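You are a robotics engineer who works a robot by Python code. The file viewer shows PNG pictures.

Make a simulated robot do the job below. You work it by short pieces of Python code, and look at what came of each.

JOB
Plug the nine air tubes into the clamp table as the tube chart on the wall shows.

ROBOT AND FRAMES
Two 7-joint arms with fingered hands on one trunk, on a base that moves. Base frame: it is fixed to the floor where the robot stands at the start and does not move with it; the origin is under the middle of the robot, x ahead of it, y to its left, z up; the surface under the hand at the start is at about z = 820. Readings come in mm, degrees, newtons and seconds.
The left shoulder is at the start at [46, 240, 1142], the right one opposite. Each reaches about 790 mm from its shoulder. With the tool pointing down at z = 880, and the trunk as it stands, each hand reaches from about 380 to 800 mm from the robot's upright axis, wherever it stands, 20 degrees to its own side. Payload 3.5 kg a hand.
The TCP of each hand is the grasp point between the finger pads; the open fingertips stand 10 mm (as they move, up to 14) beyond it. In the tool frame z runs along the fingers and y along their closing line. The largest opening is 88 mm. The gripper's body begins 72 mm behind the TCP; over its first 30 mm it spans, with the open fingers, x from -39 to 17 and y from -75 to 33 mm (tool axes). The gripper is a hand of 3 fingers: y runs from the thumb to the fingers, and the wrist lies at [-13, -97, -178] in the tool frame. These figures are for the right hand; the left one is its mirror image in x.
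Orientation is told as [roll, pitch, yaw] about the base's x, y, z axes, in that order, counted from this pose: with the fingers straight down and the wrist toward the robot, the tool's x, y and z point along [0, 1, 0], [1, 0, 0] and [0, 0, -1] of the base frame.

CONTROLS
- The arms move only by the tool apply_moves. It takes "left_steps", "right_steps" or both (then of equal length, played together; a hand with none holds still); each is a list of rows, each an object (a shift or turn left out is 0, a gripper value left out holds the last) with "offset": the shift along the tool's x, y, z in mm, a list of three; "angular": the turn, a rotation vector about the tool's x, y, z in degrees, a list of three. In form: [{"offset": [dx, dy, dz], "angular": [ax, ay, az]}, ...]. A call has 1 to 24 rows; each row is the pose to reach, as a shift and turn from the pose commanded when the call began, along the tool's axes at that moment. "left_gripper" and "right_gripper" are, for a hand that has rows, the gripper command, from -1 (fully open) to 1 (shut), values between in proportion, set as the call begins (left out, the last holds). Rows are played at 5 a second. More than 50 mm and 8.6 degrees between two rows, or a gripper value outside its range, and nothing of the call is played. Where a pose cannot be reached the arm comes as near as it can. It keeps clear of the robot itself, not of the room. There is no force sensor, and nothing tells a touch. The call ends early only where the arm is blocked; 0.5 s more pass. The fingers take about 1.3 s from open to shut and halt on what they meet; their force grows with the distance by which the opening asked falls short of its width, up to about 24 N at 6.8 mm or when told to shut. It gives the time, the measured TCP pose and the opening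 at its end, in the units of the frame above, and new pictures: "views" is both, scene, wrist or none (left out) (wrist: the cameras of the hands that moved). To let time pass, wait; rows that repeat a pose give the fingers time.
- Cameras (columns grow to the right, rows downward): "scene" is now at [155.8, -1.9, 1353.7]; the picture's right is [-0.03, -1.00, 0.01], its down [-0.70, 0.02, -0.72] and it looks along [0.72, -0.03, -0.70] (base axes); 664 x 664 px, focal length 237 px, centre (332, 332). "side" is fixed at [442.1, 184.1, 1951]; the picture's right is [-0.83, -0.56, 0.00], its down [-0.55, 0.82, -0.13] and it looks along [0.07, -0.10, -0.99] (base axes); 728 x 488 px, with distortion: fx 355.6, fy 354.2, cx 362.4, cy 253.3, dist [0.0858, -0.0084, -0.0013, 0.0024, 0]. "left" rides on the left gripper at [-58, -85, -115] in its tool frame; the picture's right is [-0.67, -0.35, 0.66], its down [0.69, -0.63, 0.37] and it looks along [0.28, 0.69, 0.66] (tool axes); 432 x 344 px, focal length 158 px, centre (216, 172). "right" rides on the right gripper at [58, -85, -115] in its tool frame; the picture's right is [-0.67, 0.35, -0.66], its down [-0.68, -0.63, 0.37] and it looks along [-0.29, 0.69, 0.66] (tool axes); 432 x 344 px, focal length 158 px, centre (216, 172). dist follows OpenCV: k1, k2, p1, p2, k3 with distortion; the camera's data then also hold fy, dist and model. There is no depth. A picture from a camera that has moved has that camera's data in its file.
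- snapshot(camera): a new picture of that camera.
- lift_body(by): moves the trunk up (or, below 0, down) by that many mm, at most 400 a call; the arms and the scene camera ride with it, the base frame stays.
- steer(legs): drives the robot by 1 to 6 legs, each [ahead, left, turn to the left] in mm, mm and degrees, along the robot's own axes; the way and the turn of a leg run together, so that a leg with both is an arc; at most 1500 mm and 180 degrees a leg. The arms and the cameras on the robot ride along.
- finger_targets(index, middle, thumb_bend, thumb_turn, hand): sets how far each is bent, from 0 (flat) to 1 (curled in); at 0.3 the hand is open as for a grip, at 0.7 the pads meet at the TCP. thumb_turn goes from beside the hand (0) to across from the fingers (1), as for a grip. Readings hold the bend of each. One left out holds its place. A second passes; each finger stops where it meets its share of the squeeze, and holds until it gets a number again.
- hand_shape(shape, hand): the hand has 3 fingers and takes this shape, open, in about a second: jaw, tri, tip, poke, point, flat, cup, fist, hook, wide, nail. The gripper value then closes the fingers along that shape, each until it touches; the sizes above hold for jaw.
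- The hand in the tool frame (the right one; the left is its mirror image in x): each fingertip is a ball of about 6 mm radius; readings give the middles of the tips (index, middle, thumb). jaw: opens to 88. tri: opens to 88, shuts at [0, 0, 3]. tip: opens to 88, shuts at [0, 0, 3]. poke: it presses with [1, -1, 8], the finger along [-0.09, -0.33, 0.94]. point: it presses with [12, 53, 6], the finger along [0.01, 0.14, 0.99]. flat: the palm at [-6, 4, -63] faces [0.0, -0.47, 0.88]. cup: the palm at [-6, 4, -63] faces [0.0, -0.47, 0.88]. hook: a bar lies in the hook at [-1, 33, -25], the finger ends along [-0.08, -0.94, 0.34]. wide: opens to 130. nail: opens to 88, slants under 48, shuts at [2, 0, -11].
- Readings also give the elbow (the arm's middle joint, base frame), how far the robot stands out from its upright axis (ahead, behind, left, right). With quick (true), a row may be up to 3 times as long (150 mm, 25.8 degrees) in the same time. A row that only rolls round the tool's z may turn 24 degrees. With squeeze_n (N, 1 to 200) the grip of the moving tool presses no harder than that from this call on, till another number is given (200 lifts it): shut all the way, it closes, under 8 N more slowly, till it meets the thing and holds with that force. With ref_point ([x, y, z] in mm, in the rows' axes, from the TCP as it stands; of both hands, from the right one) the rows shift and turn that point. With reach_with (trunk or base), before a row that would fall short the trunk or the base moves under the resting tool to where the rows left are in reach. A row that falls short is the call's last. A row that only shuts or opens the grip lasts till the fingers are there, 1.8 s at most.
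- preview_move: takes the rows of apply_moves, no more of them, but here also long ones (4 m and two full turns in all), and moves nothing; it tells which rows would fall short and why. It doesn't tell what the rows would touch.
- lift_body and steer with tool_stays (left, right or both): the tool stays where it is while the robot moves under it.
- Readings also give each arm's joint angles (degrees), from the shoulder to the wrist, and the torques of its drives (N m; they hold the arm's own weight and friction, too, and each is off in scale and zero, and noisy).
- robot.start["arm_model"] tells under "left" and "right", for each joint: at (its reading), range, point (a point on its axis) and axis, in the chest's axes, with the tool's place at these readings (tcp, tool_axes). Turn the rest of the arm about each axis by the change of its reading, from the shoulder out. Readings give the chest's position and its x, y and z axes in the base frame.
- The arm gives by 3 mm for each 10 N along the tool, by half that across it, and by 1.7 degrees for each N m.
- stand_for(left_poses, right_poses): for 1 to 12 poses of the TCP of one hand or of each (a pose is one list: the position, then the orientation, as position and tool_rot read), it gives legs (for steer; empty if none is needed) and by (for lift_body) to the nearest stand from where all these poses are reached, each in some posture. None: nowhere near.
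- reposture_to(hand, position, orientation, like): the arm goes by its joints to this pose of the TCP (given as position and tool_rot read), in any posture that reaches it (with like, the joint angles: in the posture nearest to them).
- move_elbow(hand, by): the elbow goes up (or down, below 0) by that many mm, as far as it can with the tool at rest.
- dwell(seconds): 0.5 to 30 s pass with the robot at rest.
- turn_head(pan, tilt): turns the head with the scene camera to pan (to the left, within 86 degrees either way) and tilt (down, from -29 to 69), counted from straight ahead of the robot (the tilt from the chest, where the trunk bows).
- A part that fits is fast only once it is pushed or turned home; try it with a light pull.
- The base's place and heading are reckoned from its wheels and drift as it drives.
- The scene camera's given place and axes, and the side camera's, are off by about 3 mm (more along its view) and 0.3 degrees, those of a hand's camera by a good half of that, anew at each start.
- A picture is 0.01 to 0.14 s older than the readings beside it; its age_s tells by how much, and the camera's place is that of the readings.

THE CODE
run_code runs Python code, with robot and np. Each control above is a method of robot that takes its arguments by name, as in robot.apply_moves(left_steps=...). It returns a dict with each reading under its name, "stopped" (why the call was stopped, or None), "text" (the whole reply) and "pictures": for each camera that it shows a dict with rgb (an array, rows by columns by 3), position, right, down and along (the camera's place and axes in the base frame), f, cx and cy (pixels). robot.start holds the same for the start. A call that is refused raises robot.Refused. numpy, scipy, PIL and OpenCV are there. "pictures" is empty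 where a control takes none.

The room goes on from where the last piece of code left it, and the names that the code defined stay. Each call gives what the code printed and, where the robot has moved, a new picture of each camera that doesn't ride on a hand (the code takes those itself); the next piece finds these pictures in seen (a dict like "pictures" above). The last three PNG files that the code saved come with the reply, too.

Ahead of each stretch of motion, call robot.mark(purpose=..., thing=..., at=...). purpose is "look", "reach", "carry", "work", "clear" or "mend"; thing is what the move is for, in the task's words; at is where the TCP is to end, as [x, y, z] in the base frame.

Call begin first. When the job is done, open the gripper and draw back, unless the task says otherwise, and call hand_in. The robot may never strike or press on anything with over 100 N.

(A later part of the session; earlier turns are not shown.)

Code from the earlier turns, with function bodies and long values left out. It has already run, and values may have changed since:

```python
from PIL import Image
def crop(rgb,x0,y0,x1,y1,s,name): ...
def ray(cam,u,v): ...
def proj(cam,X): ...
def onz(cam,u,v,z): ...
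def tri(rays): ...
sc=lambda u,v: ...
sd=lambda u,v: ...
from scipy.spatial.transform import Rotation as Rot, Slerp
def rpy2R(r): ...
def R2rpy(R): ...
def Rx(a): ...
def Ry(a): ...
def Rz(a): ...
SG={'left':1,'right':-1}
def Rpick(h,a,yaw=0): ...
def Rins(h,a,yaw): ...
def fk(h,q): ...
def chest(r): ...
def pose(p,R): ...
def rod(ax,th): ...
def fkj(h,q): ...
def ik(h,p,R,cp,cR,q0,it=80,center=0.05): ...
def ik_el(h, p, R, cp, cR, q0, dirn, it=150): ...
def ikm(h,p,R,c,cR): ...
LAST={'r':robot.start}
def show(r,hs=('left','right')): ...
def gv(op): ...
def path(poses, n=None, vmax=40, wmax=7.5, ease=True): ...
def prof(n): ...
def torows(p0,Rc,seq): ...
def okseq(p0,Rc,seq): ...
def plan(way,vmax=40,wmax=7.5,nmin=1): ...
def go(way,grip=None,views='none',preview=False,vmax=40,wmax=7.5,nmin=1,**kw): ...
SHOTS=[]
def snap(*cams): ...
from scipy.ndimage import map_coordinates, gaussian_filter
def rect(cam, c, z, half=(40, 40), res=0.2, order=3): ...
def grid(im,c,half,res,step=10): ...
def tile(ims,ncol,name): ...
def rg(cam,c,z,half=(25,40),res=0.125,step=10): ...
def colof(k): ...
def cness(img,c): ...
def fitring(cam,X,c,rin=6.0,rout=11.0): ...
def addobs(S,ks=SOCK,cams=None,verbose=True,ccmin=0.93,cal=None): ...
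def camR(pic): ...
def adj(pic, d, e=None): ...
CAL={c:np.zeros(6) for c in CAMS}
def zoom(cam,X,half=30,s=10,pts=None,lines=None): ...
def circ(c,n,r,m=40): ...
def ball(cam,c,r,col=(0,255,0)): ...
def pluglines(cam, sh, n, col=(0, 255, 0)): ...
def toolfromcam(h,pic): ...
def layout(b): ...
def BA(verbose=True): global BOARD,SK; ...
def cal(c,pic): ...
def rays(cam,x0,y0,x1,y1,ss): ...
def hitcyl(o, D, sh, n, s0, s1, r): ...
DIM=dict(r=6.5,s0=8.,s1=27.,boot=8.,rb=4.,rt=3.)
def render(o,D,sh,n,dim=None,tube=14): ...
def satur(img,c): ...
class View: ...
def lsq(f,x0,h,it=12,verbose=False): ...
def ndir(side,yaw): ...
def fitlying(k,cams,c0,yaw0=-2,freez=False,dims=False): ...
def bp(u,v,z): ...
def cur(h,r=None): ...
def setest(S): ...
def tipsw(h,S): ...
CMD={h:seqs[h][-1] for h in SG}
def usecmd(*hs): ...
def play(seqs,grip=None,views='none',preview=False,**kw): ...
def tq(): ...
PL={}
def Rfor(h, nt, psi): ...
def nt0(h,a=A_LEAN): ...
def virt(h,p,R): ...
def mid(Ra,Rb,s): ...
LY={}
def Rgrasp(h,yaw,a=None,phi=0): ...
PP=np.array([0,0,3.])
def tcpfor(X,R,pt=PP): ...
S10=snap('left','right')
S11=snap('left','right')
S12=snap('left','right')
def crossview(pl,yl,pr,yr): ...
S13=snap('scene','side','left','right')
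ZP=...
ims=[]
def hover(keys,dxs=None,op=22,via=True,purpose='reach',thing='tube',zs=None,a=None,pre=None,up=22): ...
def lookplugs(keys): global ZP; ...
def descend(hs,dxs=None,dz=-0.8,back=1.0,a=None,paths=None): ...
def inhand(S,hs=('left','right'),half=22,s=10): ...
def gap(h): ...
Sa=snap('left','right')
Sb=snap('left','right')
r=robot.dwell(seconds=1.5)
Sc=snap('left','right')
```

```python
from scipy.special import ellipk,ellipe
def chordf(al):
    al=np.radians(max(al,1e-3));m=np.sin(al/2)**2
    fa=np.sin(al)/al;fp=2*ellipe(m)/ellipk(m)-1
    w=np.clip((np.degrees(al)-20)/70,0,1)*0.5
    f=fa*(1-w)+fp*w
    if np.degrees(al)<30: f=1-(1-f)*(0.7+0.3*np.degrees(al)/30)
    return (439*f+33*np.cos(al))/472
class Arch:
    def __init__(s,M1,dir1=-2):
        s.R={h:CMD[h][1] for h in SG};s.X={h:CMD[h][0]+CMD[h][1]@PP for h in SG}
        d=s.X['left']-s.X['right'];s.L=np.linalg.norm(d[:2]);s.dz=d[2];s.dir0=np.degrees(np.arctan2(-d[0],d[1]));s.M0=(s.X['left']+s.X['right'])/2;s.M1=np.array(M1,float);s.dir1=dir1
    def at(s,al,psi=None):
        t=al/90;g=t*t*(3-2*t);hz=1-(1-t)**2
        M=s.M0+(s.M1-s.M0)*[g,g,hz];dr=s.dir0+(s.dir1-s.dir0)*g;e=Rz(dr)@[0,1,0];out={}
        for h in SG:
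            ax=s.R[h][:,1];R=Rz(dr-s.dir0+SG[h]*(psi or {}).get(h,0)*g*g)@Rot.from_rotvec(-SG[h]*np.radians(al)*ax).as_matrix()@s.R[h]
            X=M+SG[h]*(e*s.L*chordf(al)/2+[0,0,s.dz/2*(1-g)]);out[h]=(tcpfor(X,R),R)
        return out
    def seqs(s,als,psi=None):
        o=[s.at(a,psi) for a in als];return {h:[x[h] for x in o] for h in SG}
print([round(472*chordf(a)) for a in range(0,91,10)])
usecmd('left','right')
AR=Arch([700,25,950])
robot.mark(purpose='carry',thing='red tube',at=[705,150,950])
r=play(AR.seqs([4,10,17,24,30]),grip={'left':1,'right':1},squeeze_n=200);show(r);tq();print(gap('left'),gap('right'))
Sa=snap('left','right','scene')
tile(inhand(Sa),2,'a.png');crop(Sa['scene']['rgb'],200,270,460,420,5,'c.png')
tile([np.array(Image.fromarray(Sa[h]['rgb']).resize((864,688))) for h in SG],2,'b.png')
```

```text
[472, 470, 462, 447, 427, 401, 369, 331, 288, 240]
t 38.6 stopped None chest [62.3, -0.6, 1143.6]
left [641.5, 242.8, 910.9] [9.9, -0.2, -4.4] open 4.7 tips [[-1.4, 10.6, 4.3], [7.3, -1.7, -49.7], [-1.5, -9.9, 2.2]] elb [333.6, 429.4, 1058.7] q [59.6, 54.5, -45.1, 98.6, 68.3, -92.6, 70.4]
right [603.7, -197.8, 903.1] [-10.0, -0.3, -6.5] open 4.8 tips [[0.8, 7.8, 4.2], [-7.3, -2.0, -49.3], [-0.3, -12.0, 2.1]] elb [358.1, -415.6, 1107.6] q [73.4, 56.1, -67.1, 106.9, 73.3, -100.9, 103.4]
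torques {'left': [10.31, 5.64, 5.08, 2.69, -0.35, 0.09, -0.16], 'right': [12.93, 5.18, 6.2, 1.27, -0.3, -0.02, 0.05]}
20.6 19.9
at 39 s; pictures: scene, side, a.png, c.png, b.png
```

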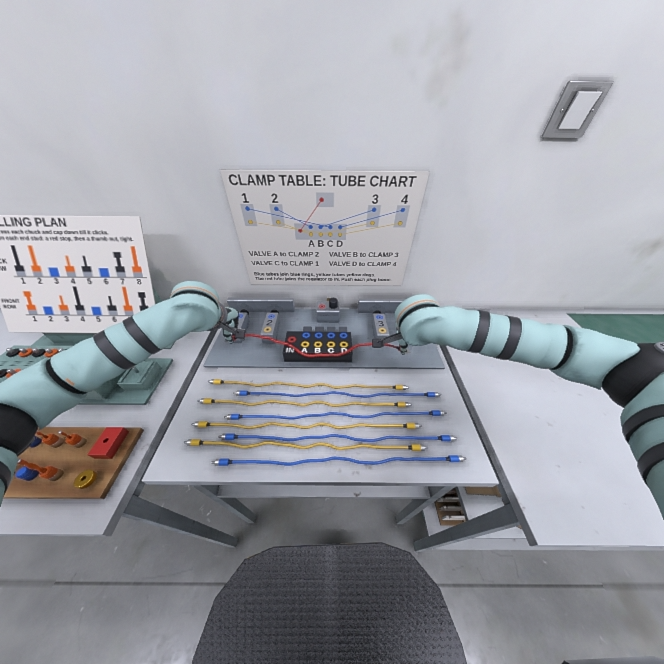

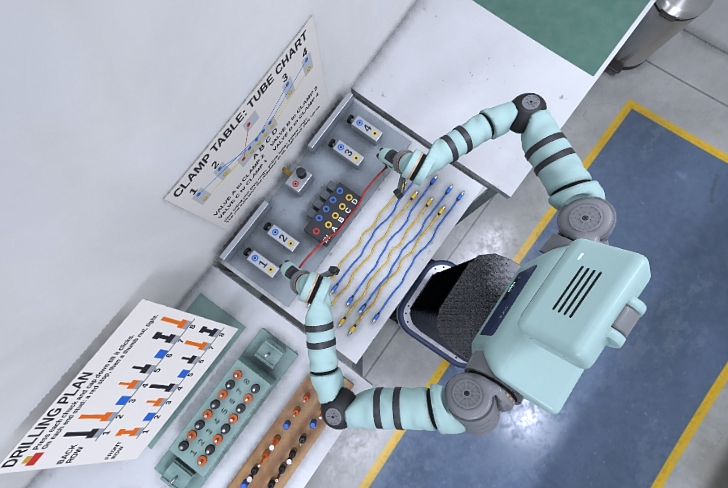

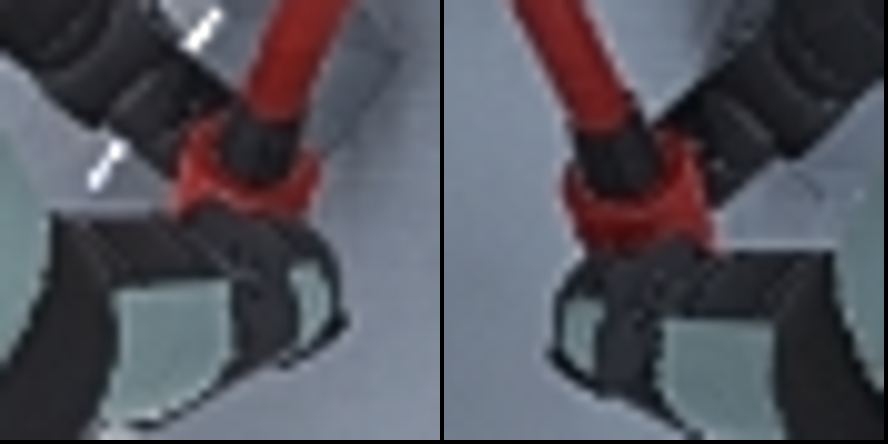

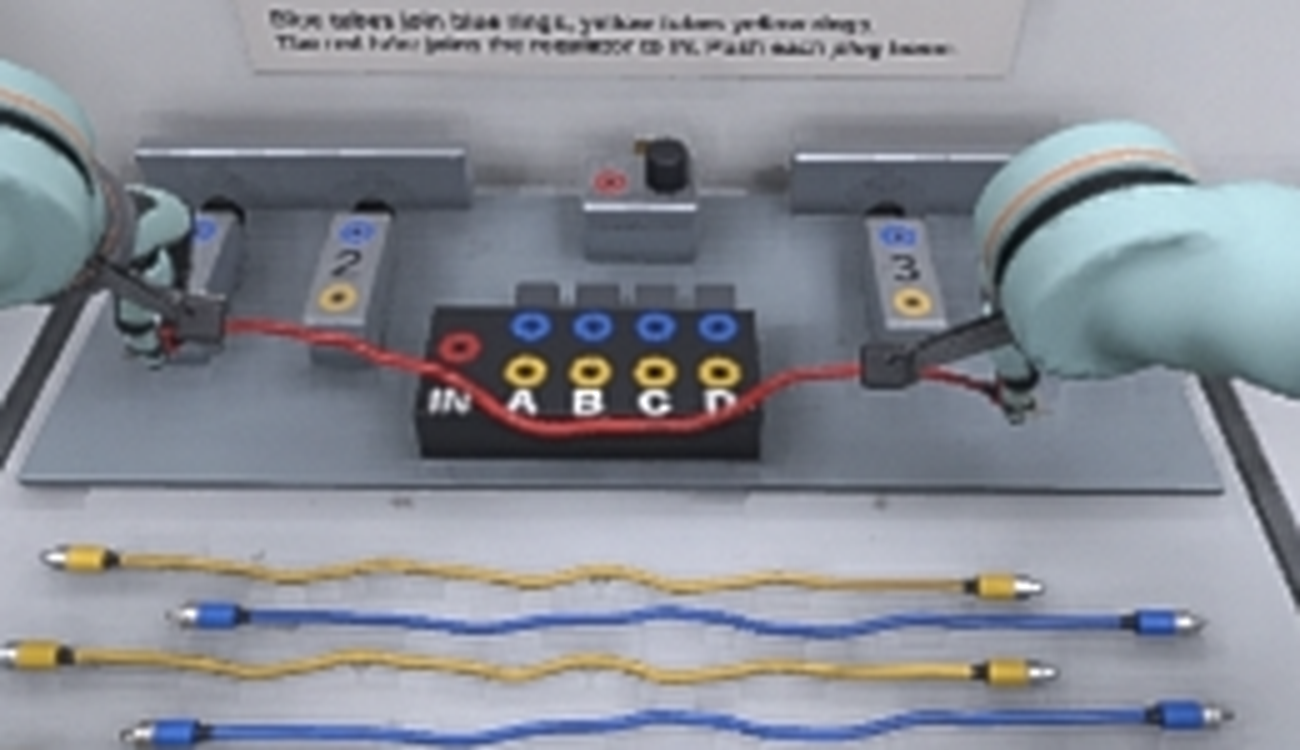

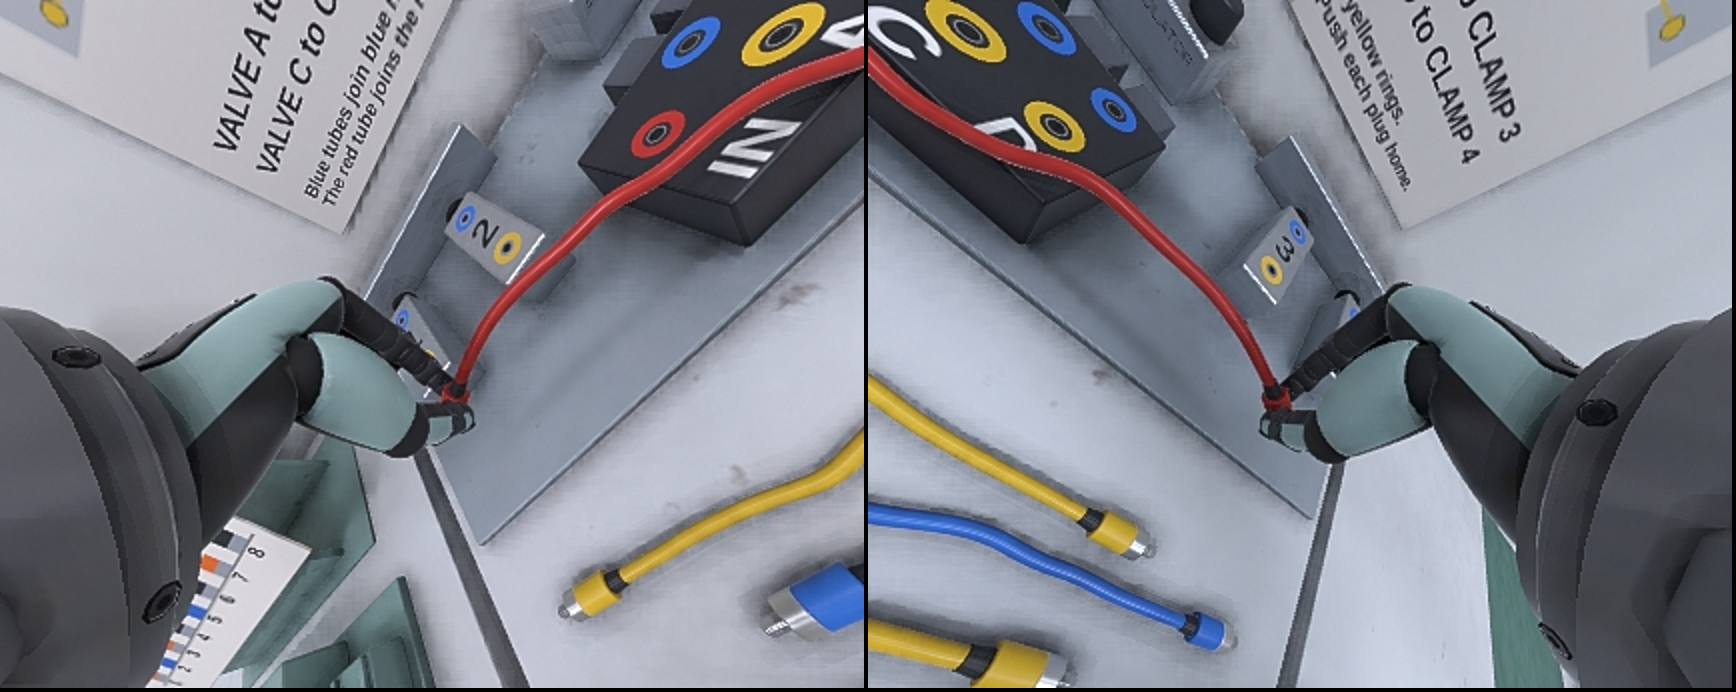

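```python
Sa.update(snap('side'))
import matplotlib; matplotlib.use('Agg'); import matplotlib.pyplot as plt
def tubeshape(S,c,ys,xr,zr,thr=0.35):
    maps={k:(cal(k,p),gaussian_filter(np.clip(satur(np.asarray(p['rgb']),c),0,0.5),0.7)) for k,p in S.items()}
    X,Z=np.meshgrid(np.arange(*xr,1.),np.arange(*zr,1.));out=[]
    for y in ys:
        Pn=np.stack([X.ravel(),np.full(X.size,y),Z.ravel()],1);tot=np.zeros(X.size)
        for k,(cam,m) in maps.items():
            uv=proj(cam,Pn)-.5;tot+=map_coordinates(m,[uv[:,1],uv[:,0]],order=1,cval=0)
        i=np.argmax(tot);out.append(np.r_[Pn[i],tot[i]])
    return np.array(out)
T=tubeshape(Sa,'r',np.arange(-190,240,15.),(560,680),(830,960));print(T)
```

```text
Traceback (most recent call last):
  File "code30", line 3, in <module>
    import matplotlib; matplotlib.use('Agg'); import matplotlib.pyplot as plt
    ^^^^^^^^^^^^^^^^^
ModuleNotFoundError: No module named 'matplotlib'
at 39 s; pictures: none, as the robot has not moved
```

```python
def tubeshape(S,c,ys,xr,zr,thr=0.35):
    maps={k:(cal(k,p),gaussian_filter(np.clip(satur(np.asarray(p['rgb']),c),0,0.5),0.7)) for k,p in S.items()}
    X,Z=np.meshgrid(np.arange(*xr,1.),np.arange(*zr,1.));out=[]
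    for y in ys:
        Pn=np.stack([X.ravel(),np.full(X.size,y),Z.ravel()],1);tot=np.zeros(X.size)
        for k,(cam,m) in maps.items():
            uv=proj(cam,Pn)-.5;tot+=map_coordinates(m,[uv[:,1],uv[:,0]],order=1,cval=0)*((Pn-cam['position'])@cam['along']>10)
        i=np.argmax(tot);out.append(np.r_[Pn[i],tot[i]])
    return np.array(out)
T=tubeshape(Sa,'r',np.arange(-190,240,15.),(560,680),(830,960));print(T)
print({h:CMD[h][0]+CMD[h][1]@PP for h in SG})
```

```text
[[ 679.  -190.   830.     0.8]
 [ 606.  -175.   905.     0.8]
 [ 607.  -160.   910.     1. ]
 [ 608.  -145.   912.     0.8]
 [ 674.  -130.   842.     0.8]
 [ 613.  -115.   908.     1.1]
 [ 614.  -100.   907.     1.1]
 [ 615.   -85.   902.     1.1]
 [ 615.   -70.   891.     1.3]
 [ 613.   -55.   878.     1.2]
 [ 614.   -40.   869.     1.3]
 [ 615.   -25.   865.     1.2]
 [ 624.   -10.   850.     1. ]
 [ 639.     5.   833.     0.9]
 [ 679.    20.   834.     1. ]
 [ 648.    35.   830.     1. ]
 [ 651.    50.   871.     1. ]
 [ 625.    65.   867.     1.2]
 [ 625.    80.   882.     1.3]
 [ 679.    95.   859.     1.3]
 [ 631.   110.   898.     1.2]
 [ 632.   125.   905.     1.2]
 [ 635.   140.   910.     1.2]
 [ 638.   155.   911.     1.1]
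 [ 638.   170.   918.     1.1]
 [ 640.   185.   920.     1.1]
 [ 641.   200.   920.     1.1]
 [ 679.   215.   882.     0.8]
 [ 631.   230.   926.     0.8]]
{'left': array([642.2, 243.7, 905.1]), 'right': array([ 603.3, -199.1,  900.7])}
at 39 s; pictures: none, as the robot has not moved
```

```python
def toolcam(h,pic):
    # the calibrated own camera in tool axes
    v=virt(h,np.zeros(3),np.eye(3));v['rgb']=pic['rgb'];return adj(v,CAL[h])
def plugpose(h,x):
    # x: w (outward), y, s (shoulder to pinch), lean, yaw  -> shoulder, nose dir in tool axes
    w,y,s,a,b=x[:5];a=np.radians(a);b=np.radians(b);a0=np.radians(40)
    n=np.array([SG[h]*np.cos(a)*np.cos(b),np.sin(b),np.sin(a)*np.cos(b)]);W=np.array([-SG[h]*np.sin(a),0,np.cos(a)])
    return PP+w*W+[0,y,0]+s*n,n,W
def render2(o,D,sh,n,nt=None,tube=12):
    d=DIM;e=sh-(d['s1']+d['boot'])*n
    T=np.stack([hitcyl(o,D,sh,n,d['s0'],d['s1']-.05,d['r']),hitcyl(o,D,sh,n,0,d['s0'],d['r']+.02),hitcyl(o,D,sh,n,d['s1'],d['s1']+d['boot']/2,d['rb']+.25),hitcyl(o,D,sh,n,d['s1'],d['s1']+d['boot'],d['rb']-.25),hitcyl(o,D,e,n if nt is None else nt,-1,tube,d['rt']),hitcyl(o,D,sh,n,-8,0,2.8),hitcyl(o,D,sh,n,d['s1']-.05,d['s1'],d['r'])],0)
    lab=np.argmin(T,0);t=T.min(0);lab[np.isinf(t)]=-1;return lab,t
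class Own:
    def __init__(s,h,pic,c):
        s.h=h;s.cam=toolcam(h,pic);u,v=proj(s.cam,PP)[0];x0,y0,x1,y1=int(u-20),int(v-22),int(u+20),int(v+10)
        s.ss=4;s.o=np.array(s.cam['position']);s.D=rays(s.cam,x0,y0,x1,y1,s.ss);s.img=np.asarray(pic['rgb'])[y0:y1,x0:x1]
        f=s.img.astype(float);s.Y=cness(s.img,c)/(f.max(-1)+15);red=s.Y>0.22;H,W=red.shape
        low=np.array([np.where(red[:,j])[0].max() if red[:,j].any() else -1 for j in range(W)]);mx=low.max()
        cut=np.array([low[j] if low[j]>=mx-4 else mx-2 for j in range(W)])
        s.mask=np.arange(H)[:,None]<cut[None,:]-0;s.mask[:3]=False
    def dn(s,a): h,w=s.img.shape[:2];return a.reshape(h,s.ss,w,s.ss).mean((1,3))
    def basis(s,sh,n,nt):
        lab,t=render2(s.o,s.D,sh,n,nt,tube=40);return [s.dn(gaussian_filter((lab==k).astype(float),.55*s.ss)) for k in (0,6,4)]
    def res(s,sh,n,nt):
        B=s.basis(sh,n,nt);M=np.c_[np.stack([b[s.mask] for b in B],1),np.ones(s.mask.sum())];y=s.Y[s.mask];k=np.percentile(y,93)
        reg=np.array([[1,-1,0,0],[1,0,-1,0.]])*2
        co=np.linalg.lstsq(np.r_[M,reg],np.r_[y,0,0],rcond=None)[0];return (M@co-y)/k
def fitown(h,pic,c,x0=(0,0,19,40,0,0),ymid=0.):
    V=Own(h,pic,c)
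    def f(x):
        sh,n,W=plugpose(h,x);nt=plugpose(h,[0,0,0,x[3]+x[5],x[4]])[1]
        return np.r_[V.res(sh,n,nt),(x[1]-ymid)/0.7*.25,x[4]/4*.25,x[5]/6*.25]
    x,r,sd=lsq(f,x0,[.3,.3,.4,1.5,1.5,2.],it=15);return x,sd,np.sqrt((r**2).mean())
def showown(h,pic,x):
    cam=toolcam(h,pic);sh,n,W=plugpose(h,x);return zoom(cam,PP,22,10,lines=pluglines2(cam,sh,n))
def pluglines2(cam,sh,n,col=(0,255,0)):
    w=np.cross(n,sh-cam['position']);w/=np.linalg.norm(w);L=[];r=DIM['r']
    for s,rr in ((0,r),(DIM['s0'],r),(DIM['s1'],r),(DIM['s1']+DIM['boot'],3.4)): L.append((circ(sh-s*n,n,rr),col))
    for sg in(1,-1): L.append((np.array([sh+sg*r*w,sh-DIM['s1']*n+sg*r*w]),col));L.append((np.array([sh+sg*2.8*w,sh+6*n+sg*2.8*w]),(255,0,255)))
    L.append(ball(cam,sh+6*n,2.8,(255,0,255)))
    return L
ims=[]
with np.printoptions(precision=2):
  for nm,S in (('S11',S11),('S12',S12),('Sc',Sc),('Sa',Sa)):
    for h in SG:
        x,sd,rm=fitown(h,S[h],'r');print(nm,h,x,sd,round(rm,3));ims.append(showown(h,S[h],x))
tile(ims,4,'a.png')
```

```text
S11 left [-0.71  0.82 17.12 37.18  3.2   6.56] [0.14 0.2  0.26 0.39 0.44 0.67] 0.11
S11 right [-0.62  0.78 18.44 37.04 -2.32  2.94] [0.12 0.18 0.22 0.38 0.5  0.69] 0.104
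S12 left [-0.54  1.57 17.11 35.28  3.16  2.75] [0.16 0.2  0.35 0.48 0.57 0.81] 0.12
S12 right [ 0.79  2.36 19.63 34.24  3.25  6.83] [0.18 0.22 0.31 0.6  0.64 0.8 ] 0.125
Sc left [ 1.49  1.52 17.69 37.82  4.29  3.4 ] [0.15 0.19 0.25 0.4  0.47 0.69] 0.111
Sc right [ 2.24  0.61 18.5  38.13  2.71  0.98] [0.18 0.22 0.33 0.47 0.58 0.76] 0.127
Sa left [ 1.88  1.95 16.8  35.26  4.62  1.17] [0.17 0.21 0.25 0.53 0.57 0.82] 0.121
Sa right [ 3.1   1.52 19.83 30.31  1.01 -1.66] [0.19 0.22 0.25 0.54 0.59 0.74] 0.114
at 39 s; pictures: a.png
```

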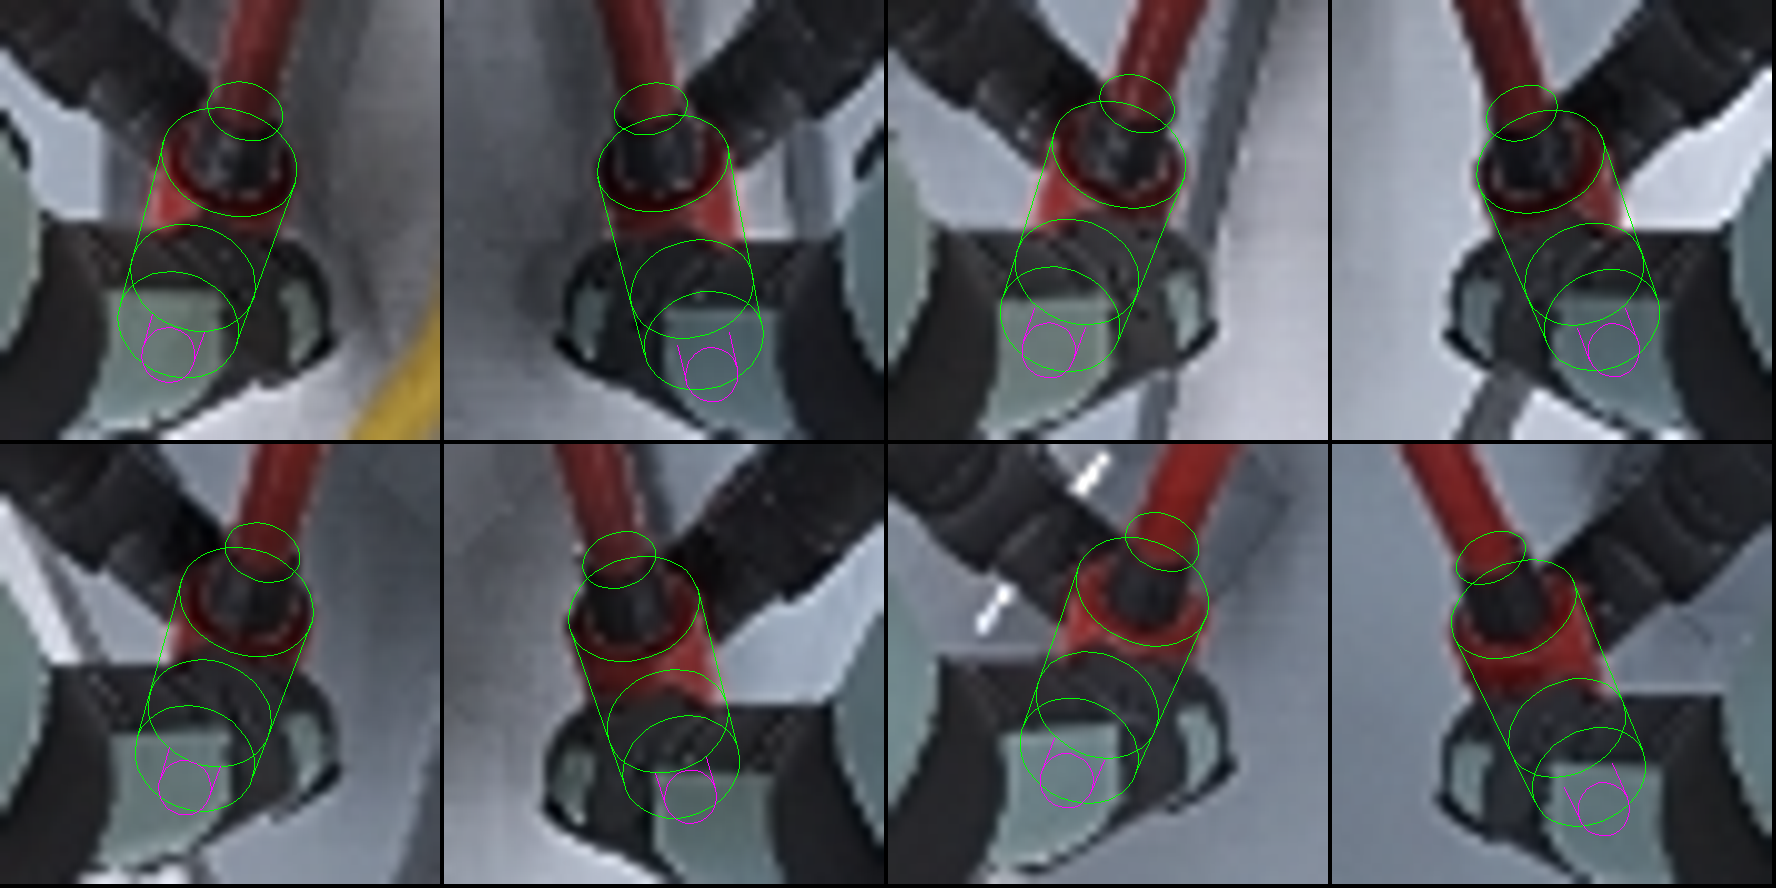

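```python
from scipy.optimize import minimize
def rodsim(A,tA,B,tB,lam,L=445.,N=30,X0=None,floor=None,bias=None,it=3000):
    # A,B: boot ends; tA,tB: tube directions leaving the plugs; EI=1, w=1/lam^3
    l=L/N;w=1/lam**3;A=np.array(A,float);B=np.array(B,float)
    if X0 is None:
        s=np.linspace(0,1,N+1)[:,None];X0=A+(B-A)*s+np.sin(np.pi*s)*np.array(bias if bias is not None else [1,0,-30.])
    ks=2000/l**3*3
    def E(x,full=False):
        X=np.vstack([A-l*tA,A,x.reshape(-1,3),B,B-l*tB]);e=np.diff(X,axis=0);n=np.linalg.norm(e,axis=1);t=e/n[:,None]
        wt=np.ones(N+1);wt[0]=wt[-1]=2
        c=(t[:-1]*t[1:]).sum(1);Eb=(wt*(1-c)).sum()/l
        gt=np.zeros_like(t);gt[:-1]-=wt[:,None]*t[1:]/l;gt[1:]-=wt[:,None]*t[:-1]/l
        ge=(gt-(gt*t).sum(1)[:,None]*t)/n[:,None]+ks*(n-l)[:,None]*t*0.02
        g=np.zeros_like(X);g[1:]+=ge;g[:-1]-=ge;g[:,2]+=w*l
        Et=Eb+0.01*ks*((n-l)**2).sum()+w*l*(X[:,2]-800).sum()
        if floor is not None:
            d=np.maximum(floor(X)-X[:,2],0);Et+=2e-4*(d**2).sum();g[:,2]-=4e-4*d
        if full: return X[1:-1],2*np.cross(t[0],t[1])/l,2*np.cross(t[-1],t[-2])/l
        return Et*1e4,g[2:-2].ravel()*1e4
    s=minimize(E,X0[1:-1].ravel(),jac=True,method='L-BFGS-B',options=dict(maxiter=it,maxfun=it*2,ftol=1e-15,gtol=1e-6))
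    return E(s.x,True)
def ends(al,ch,z=903):
    t=np.array([0,-np.cos(np.radians(al)),np.sin(np.radians(al))]);t2=t*[1,-1,1]
    return np.array([0,ch/2,z])+15*t,t,np.array([0,-ch/2,z])+15*t2,t2
for lam in (70,85,100,130,170):
    X,m1,m2=rodsim(*ends(24,444),lam,L=443);print(lam,'hump',(X[:,2].max()-903).round(1),'dip',(X[:,2].min()-903).round(1),'1/curv',round(1/np.linalg.norm(m1)))
for lam in (85,110):
  X=None
  for al,ch in ((0,470),(10,466),(24,444),(45,420),(60,390),(75,350),(90,300),(90,240),(90,160)):
    X,m1,m2=rodsim(*ends(al,ch),lam,L=443,X0=None if X is None else X+np.sin(np.linspace(0,np.pi,31))[:,None]*[3,0,0]);print(lam,al,ch,'top',(X[:,2].max()-903).round(),'mid',X[15]-[0,0,903],'M*1000',m1*1000)
```

```text
70 hump 8.9 dip -56.6 1/curv 32
85 hump 9.7 dip -53.9 1/curv 43
100 hump 11.0 dip -51.3 1/curv 55
130 hump 12.9 dip -46.9 1/curv 79
170 hump 33.8 dip 6.1 1/curv 128
85 0 470 top 0.0 mid [  0.    0.  -26.4] M*1000 [9. 0. 0.]
85 10 466 top 3.0 mid [ -0.   -0.  -30.9] M*1000 [15.7 -0.  -0. ]
85 24 444 top 10.0 mid [  0.   -0.  -53.9] M*1000 [23.2  0.   0. ]
85 45 420 top 22.0 mid [  0.    0.  -53.3] M*1000 [27.9  0.   0. ]
85 60 390 top 31.0 mid [ -0.1  -0.  -56.5] M*1000 [29.5 -0.  -0. ]
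85 75 350 top 44.0 mid [ 76.8   0.  -23.2] M*1000 [22.4 15.9  4.3]
85 90 300 top 56.0 mid [106.2   0.   16.8] M*1000 [14.1 22.1 -0. ]
85 90 240 top 55.0 mid [128.9   0.    9.4] M*1000 [ 6.8 26.5 -0. ]
85 90 160 top 52.0 mid [142.7  -0.   -2.8] M*1000 [-2.9 29.   0. ]
110 0 470 top 0.0 mid [  0.   -0.  -24.6] M*1000 [6.2 0.  0. ]
110 10 466 top 4.0 mid [ -0.    0.  -28.9] M*1000 [10.8 -0.  -0. ]
110 24 444 top 12.0 mid [  0.   -0.  -49.7] M*1000 [15.9  0.   0. ]
110 45 420 top 44.0 mid [66.7 -0.  34.4] M*1000 [8.7 5.5 5.5]
110 60 390 top 110.0 mid [  2.9  -0.1 109.8] M*1000 [5.  0.3 0.2]
110 75 350 top 128.0 mid [  0.4   0.  127.9] M*1000 [6.4 0.  0. ]
110 90 300 top 145.0 mid [ -0.1   0.  144.6] M*1000 [ 7.2 -0.   0. ]
110 90 240 top 171.0 mid [  0.3  -0.  170.8] M*1000 [ 1.6  0.  -0. ]
110 90 160 top 191.0 mid [ -0.4  -0.  191.5] M*1000 [-4.2 -0.   0. ]
at 39 s; pictures: none, as the robot has not moved
```

```python
def runpath(lam,pth,L=443,X=None):
    out=[]
    for al,ch in pth:
        A,tA,B,tB=ends(al,ch)
        if X is not None:
            s=np.linspace(0,1,31)[:,None];X=X+(1-s)*(A-X[0])+s*(B-X[-1])+np.sin(np.pi*s)*[1,0,0]
        X,m1,m2=rodsim(A,tA,B,tB,lam,L=L,X0=X);out.append('%d/%d:z%.0f,x%.0f,M%.1f'%(al,ch,X[15,2]-903,X[15,0],m1[0]*1000))
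    print(lam,' '.join(out))
for lam in (110,130):
    runpath(lam,[(24,444),(24,455),(24,463),(32,460),(40,452),(45,440),(50,425),(60,390)])
    runpath(lam,[(0,470),(10,470),(20,468),(30,463),(38,455),(45,440),(50,425),(60,390)])
    runpath(lam,[(24,444),(32,440),(40,430),(45,420),(50,410),(60,385)])
```

```text
110 24/444:z-50,x0,M15.9 24/455:z-33,x0,M14.6 24/463:z-16,x0,M13.6 32/460:z-4,x0,M14.4 40/452:z1,x0,M14.0 45/440:z4,x28,M12.8 50/425:z58,x43,M8.1 60/390:z109,x13,M5.0
110 0/470:z-25,x0,M6.2 10/470:z-17,x-0,M9.9 20/468:z-8,x-0,M12.9 30/463:z-0,x-0,M14.6 38/455:z2,x0,M14.3 45/440:z2,x30,M13.8 50/425:z62,x40,M7.8 60/390:z109,x10,M5.0
110 24/444:z-50,x0,M15.9 32/440:z-43,x0,M16.5 40/430:z-40,x0,M16.9 45/420:z7,x65,M11.7 50/410:z73,x55,M5.9 60/385:z113,x13,M4.5
130 24/444:z-47,x0,M12.7 24/455:z-29,x0,M11.0 24/463:z-9,x0,M9.3 32/460:z29,x-0,M7.9 40/452:z43,x0,M9.6 45/440:z63,x0,M7.8 50/425:z81,x-0,M6.7 60/390:z111,x0,M5.5
130 0/470:z-24,x0,M4.9 10/470:z-15,x-0,M7.5 20/468:z-1,x0,M8.9 30/463:z19,x0,M9.7 38/455:z37,x-0,M9.8 45/440:z63,x0,M7.8 50/425:z81,x0,M6.7 60/390:z111,x-0,M5.5
130 24/444:z-47,x0,M12.7 32/440:z-23,x39,M11.4 40/430:z84,x7,M2.8 45/420:z93,x0,M3.3 50/410:z100,x0,M3.9 60/385:z115,x0,M4.7
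at 39 s; pictures: none, as the robot has not moved
```

```python
CH=[(0,469),(10,469),(20,466.5),(30,461),(40,454),(47,445),(54,430),(61,408),(70,375),(80,325),(90,270)]
def chordf(al): return float(np.interp(al,*zip(*CH)))/469
usecmd('left','right')
seqs=AR.seqs([32,38,45,52,59,66])
for h in SG: seqs[h][0]=((seqs[h][0][0]*2+CMD[h][0])/3,seqs[h][0][1])
r=play(seqs);show(r);tq();print(gap('left'),gap('right'))
Sa=snap('left','right','scene','side')
ims=[]
with np.printoptions(precision=2):
    for h in SG:
        x,sd,rm=fitown(h,Sa[h],'r',x0=(2,1,18,33,0,0));print(h,x,round(rm,3));ims.append(showown(h,Sa[h],x))
tile(ims,2,'a.png');crop(Sa['scene']['rgb'],200,230,460,400,5,'c.png')
tile([np.array(Image.fromarray(Sa[h]['rgb']).resize((864,688))) for h in SG],2,'b.png')
```

```text
t 40.5 stopped None chest [63.8, 0.1, 1144.3]
left [691.2, 219.8, 948.7] [-26.1, -0.2, -2.3] open 4.8 tips [[-1.4, 10.6, 4.3], [7.3, -1.7, -49.7], [-1.7, -10.4, 1.4]] elb [336.6, 424.1, 1048.5] q [57.5, 51.6, -31.3, 80.8, 88.4, -70.3, 53.7]
right [672.7, -171.7, 944.3] [26.1, -0.2, -4.6] open 2.3 tips [[0.3, 7.7, 3.6], [-7.3, -2.0, -49.3], [0.2, -10.5, 2.4]] elb [341.3, -433.8, 1087.2] q [65.4, 58.0, -51.3, 92.3, 78.0, -61.0, 79.4]
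torques {'left': [10.45, 8.02, 4.9, 3.42, -0.15, 0.48, -0.17], 'right': [13.0, 6.26, 6.39, 1.73, -0.15, 0.48, 0.06]}
21.2 18.2
left [ 2.12  1.33 16.4  34.15  0.52  1.22] 0.13
right [ 4.11  0.1  18.2  30.01 -3.96 -1.79] 0.209
at 42 s; pictures: scene, side, a.png, c.png, b.png
```

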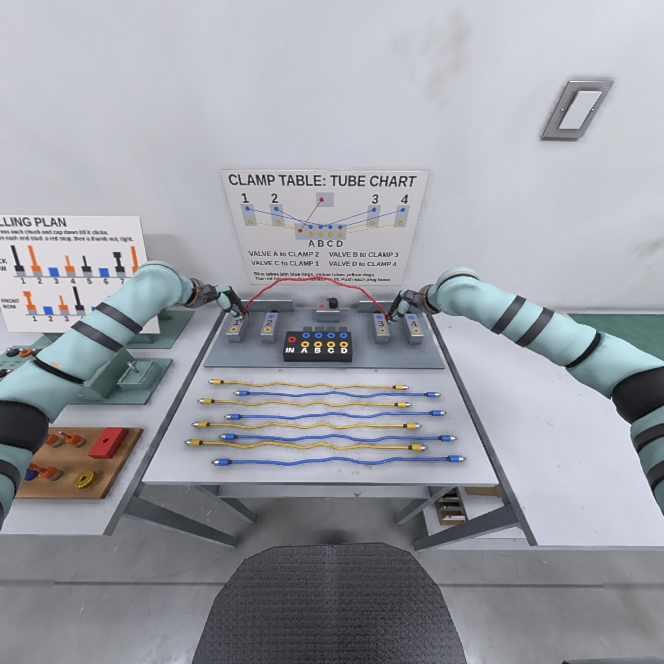

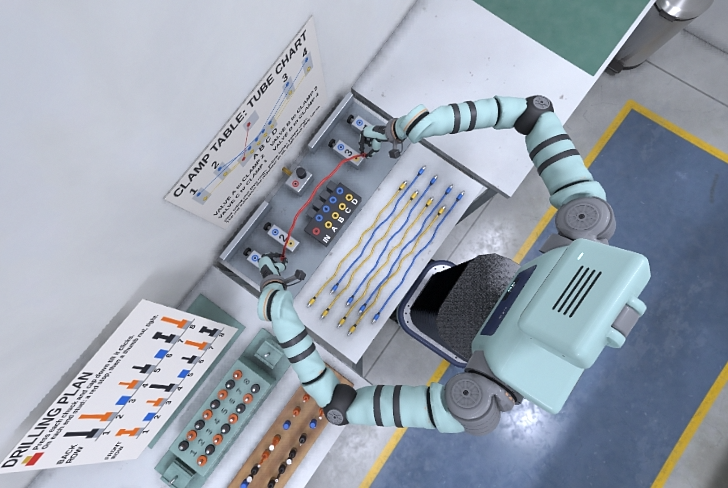

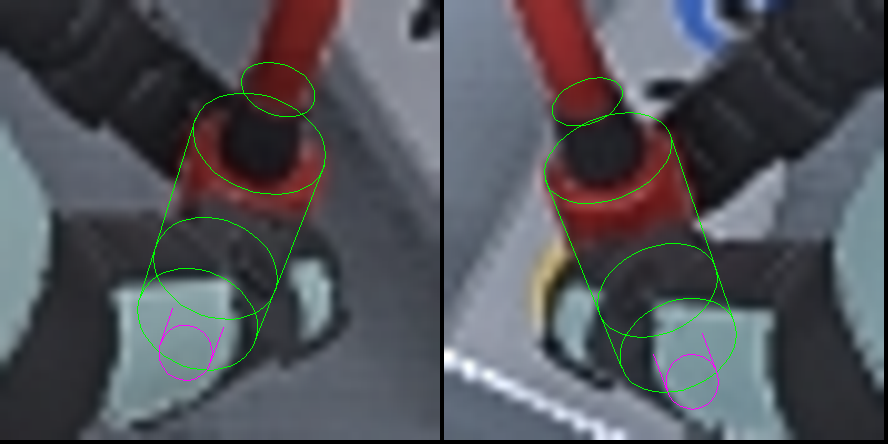

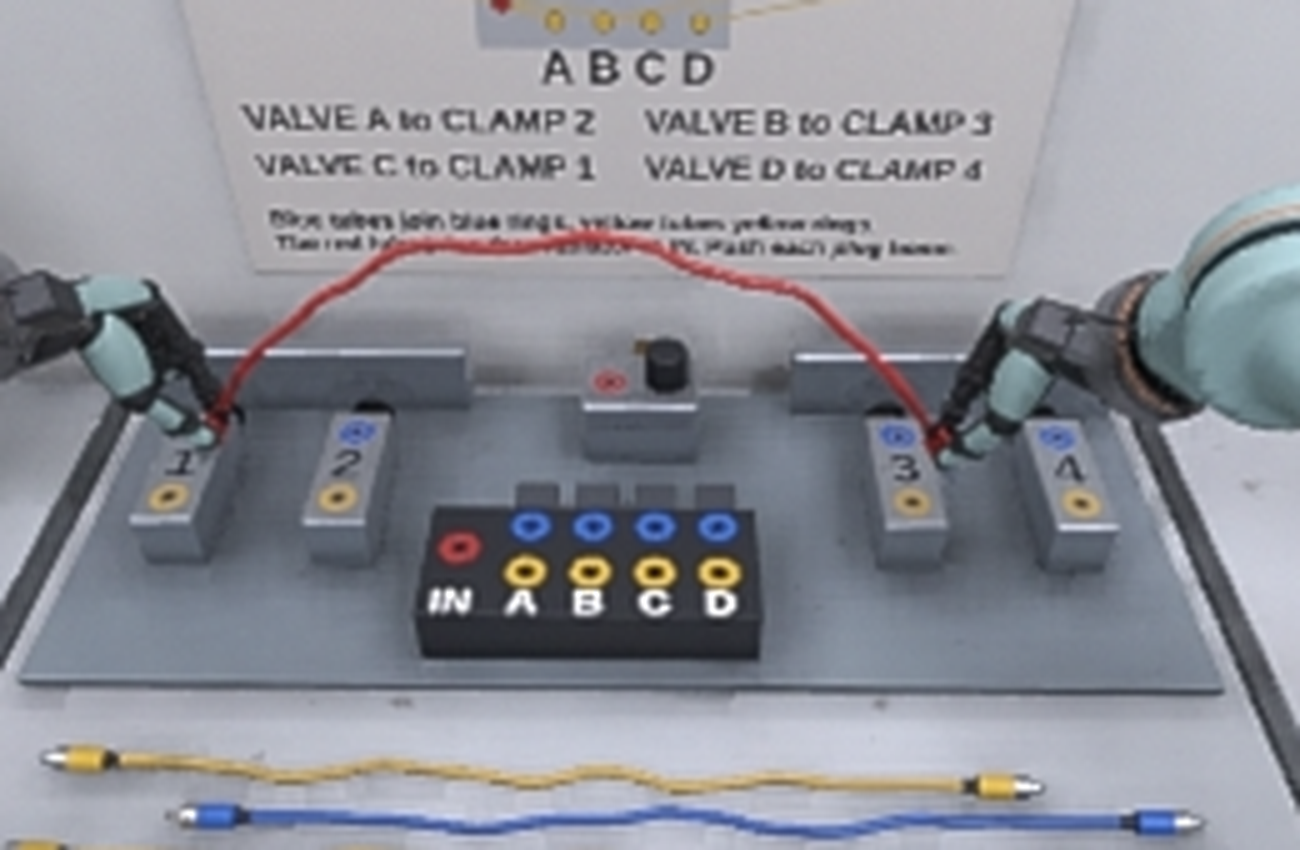

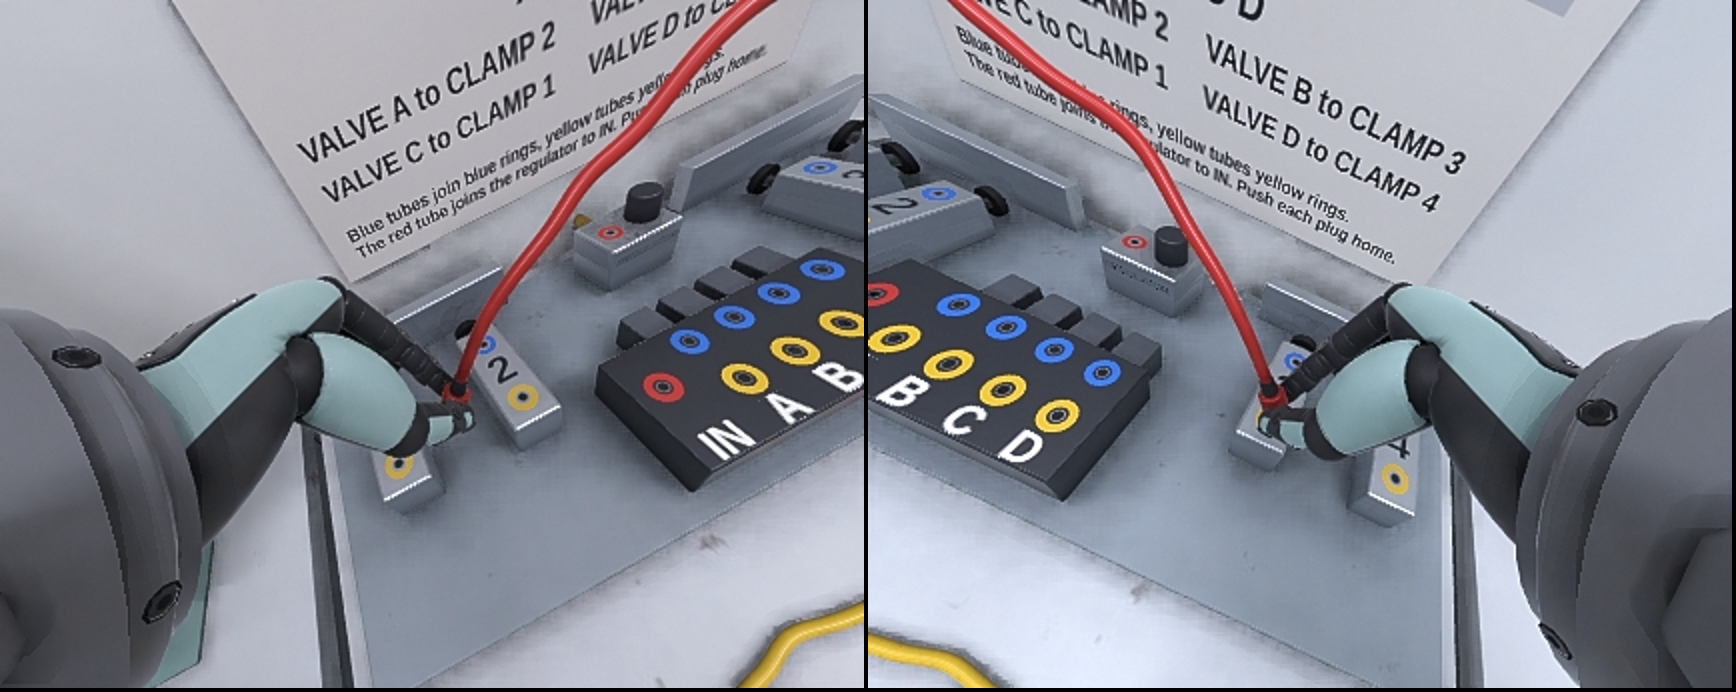

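```python
Sb=snap('left','right');print(SHOTS[-1]['pic'].get('age_s'),robot.snapshot(camera='left')['text'][:300])
tile(inhand(Sa)+inhand(Sb),2,'a.png')
```

```text
0.017 taken
at 42 s; pictures: a.png
```

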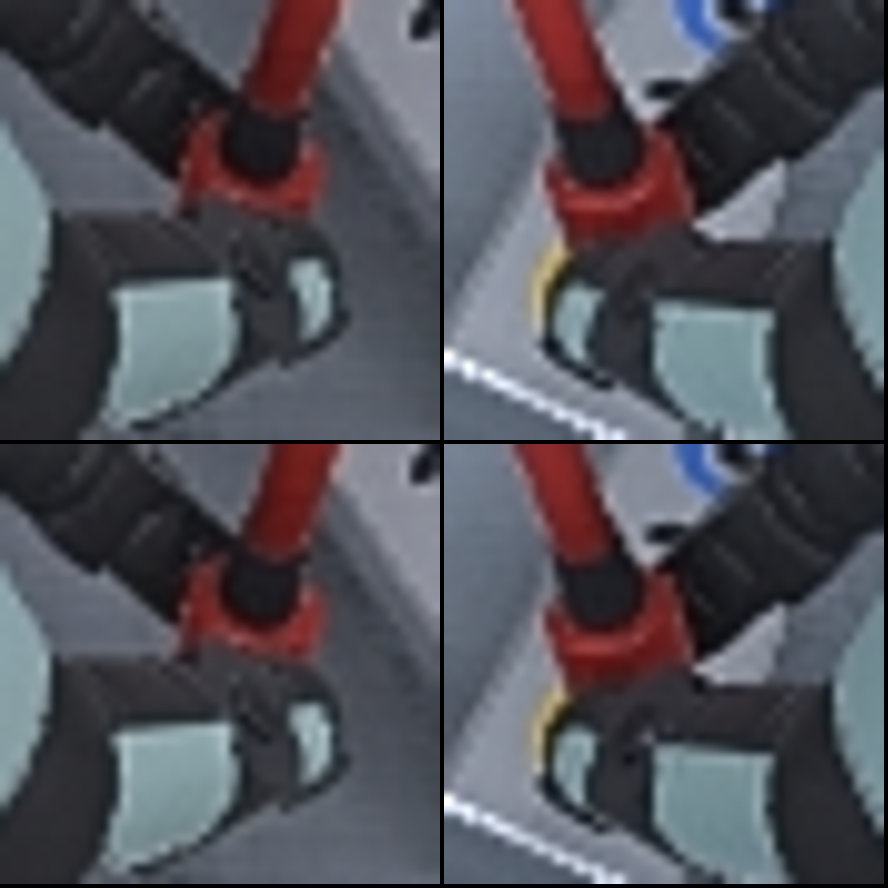

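```python
NT={'left':nt0('left',36.5),'right':nt0('right',32.5)}
usecmd('left','right')
way={}
for h,p1,psi in (('left',[738,112,942],14),('right',[722,-72,942],6)):
    p0,R0_=CMD[h];R1=Rfor(h,NT[h],psi);p1=np.array(p1,float)
    way[h]=[(p0+(p1-p0)*.55,mid(R0_,R1,.72)),(p1,R1)]
robot.mark(purpose='carry',thing='red tube',at=[738,112,942])
r=go(way,vmax=22,wmax=5);show(r);tq();print(gap('left'),gap('right'))
S15=Sa=snap('left','right','scene','side')
def crossz(S,half=30,s=10):
    return [zoom(cal(o,S[o]),toolfromcam(h,S[h])[0]-[0,0,6],half,s) for h,o in (('left','right'),('right','left'))]
tile(crossz(Sa)+inhand(Sa,half=30),2,'a.png');crop(Sa['scene']['rgb'],200,230,460,400,5,'c.png')
tile([np.array(Image.fromarray(Sa[h]['rgb']).resize((864,688))) for h in SG],2,'b.png')
```

```text
t 44.8 stopped None chest [63.7, 0.1, 1144.3]
left [738.1, 111.6, 943.6] [-53.3, 0.1, 13.8] open 4.8 tips [[-1.4, 10.6, 4.3], [7.3, -1.7, -49.7], [-1.7, -10.4, 1.4]] elb [349.9, 359.8, 994.5] q [55.0, 35.1, -28.4, 75.9, 67.0, -49.0, 75.0]
right [723.3, -70.8, 941.7] [57.5, 0.0, -6.0] open 3.1 tips [[1.3, 8.3, 4.1], [-7.3, -2.5, -49.1], [1.2, -10.9, 3.2]] elb [361.2, -366.6, 1025.0] q [60.9, 40.4, -44.4, 74.7, 81.0, -34.5, 67.1]
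torques {'left': [11.43, 5.45, 4.04, 4.33, -0.14, 0.52, -0.21], 'right': [14.83, 4.78, 5.72, 3.0, -0.03, 0.53, 0.09]}
21.2 19.2
at 45 s; pictures: scene, side, a.png, c.png, b.png
```

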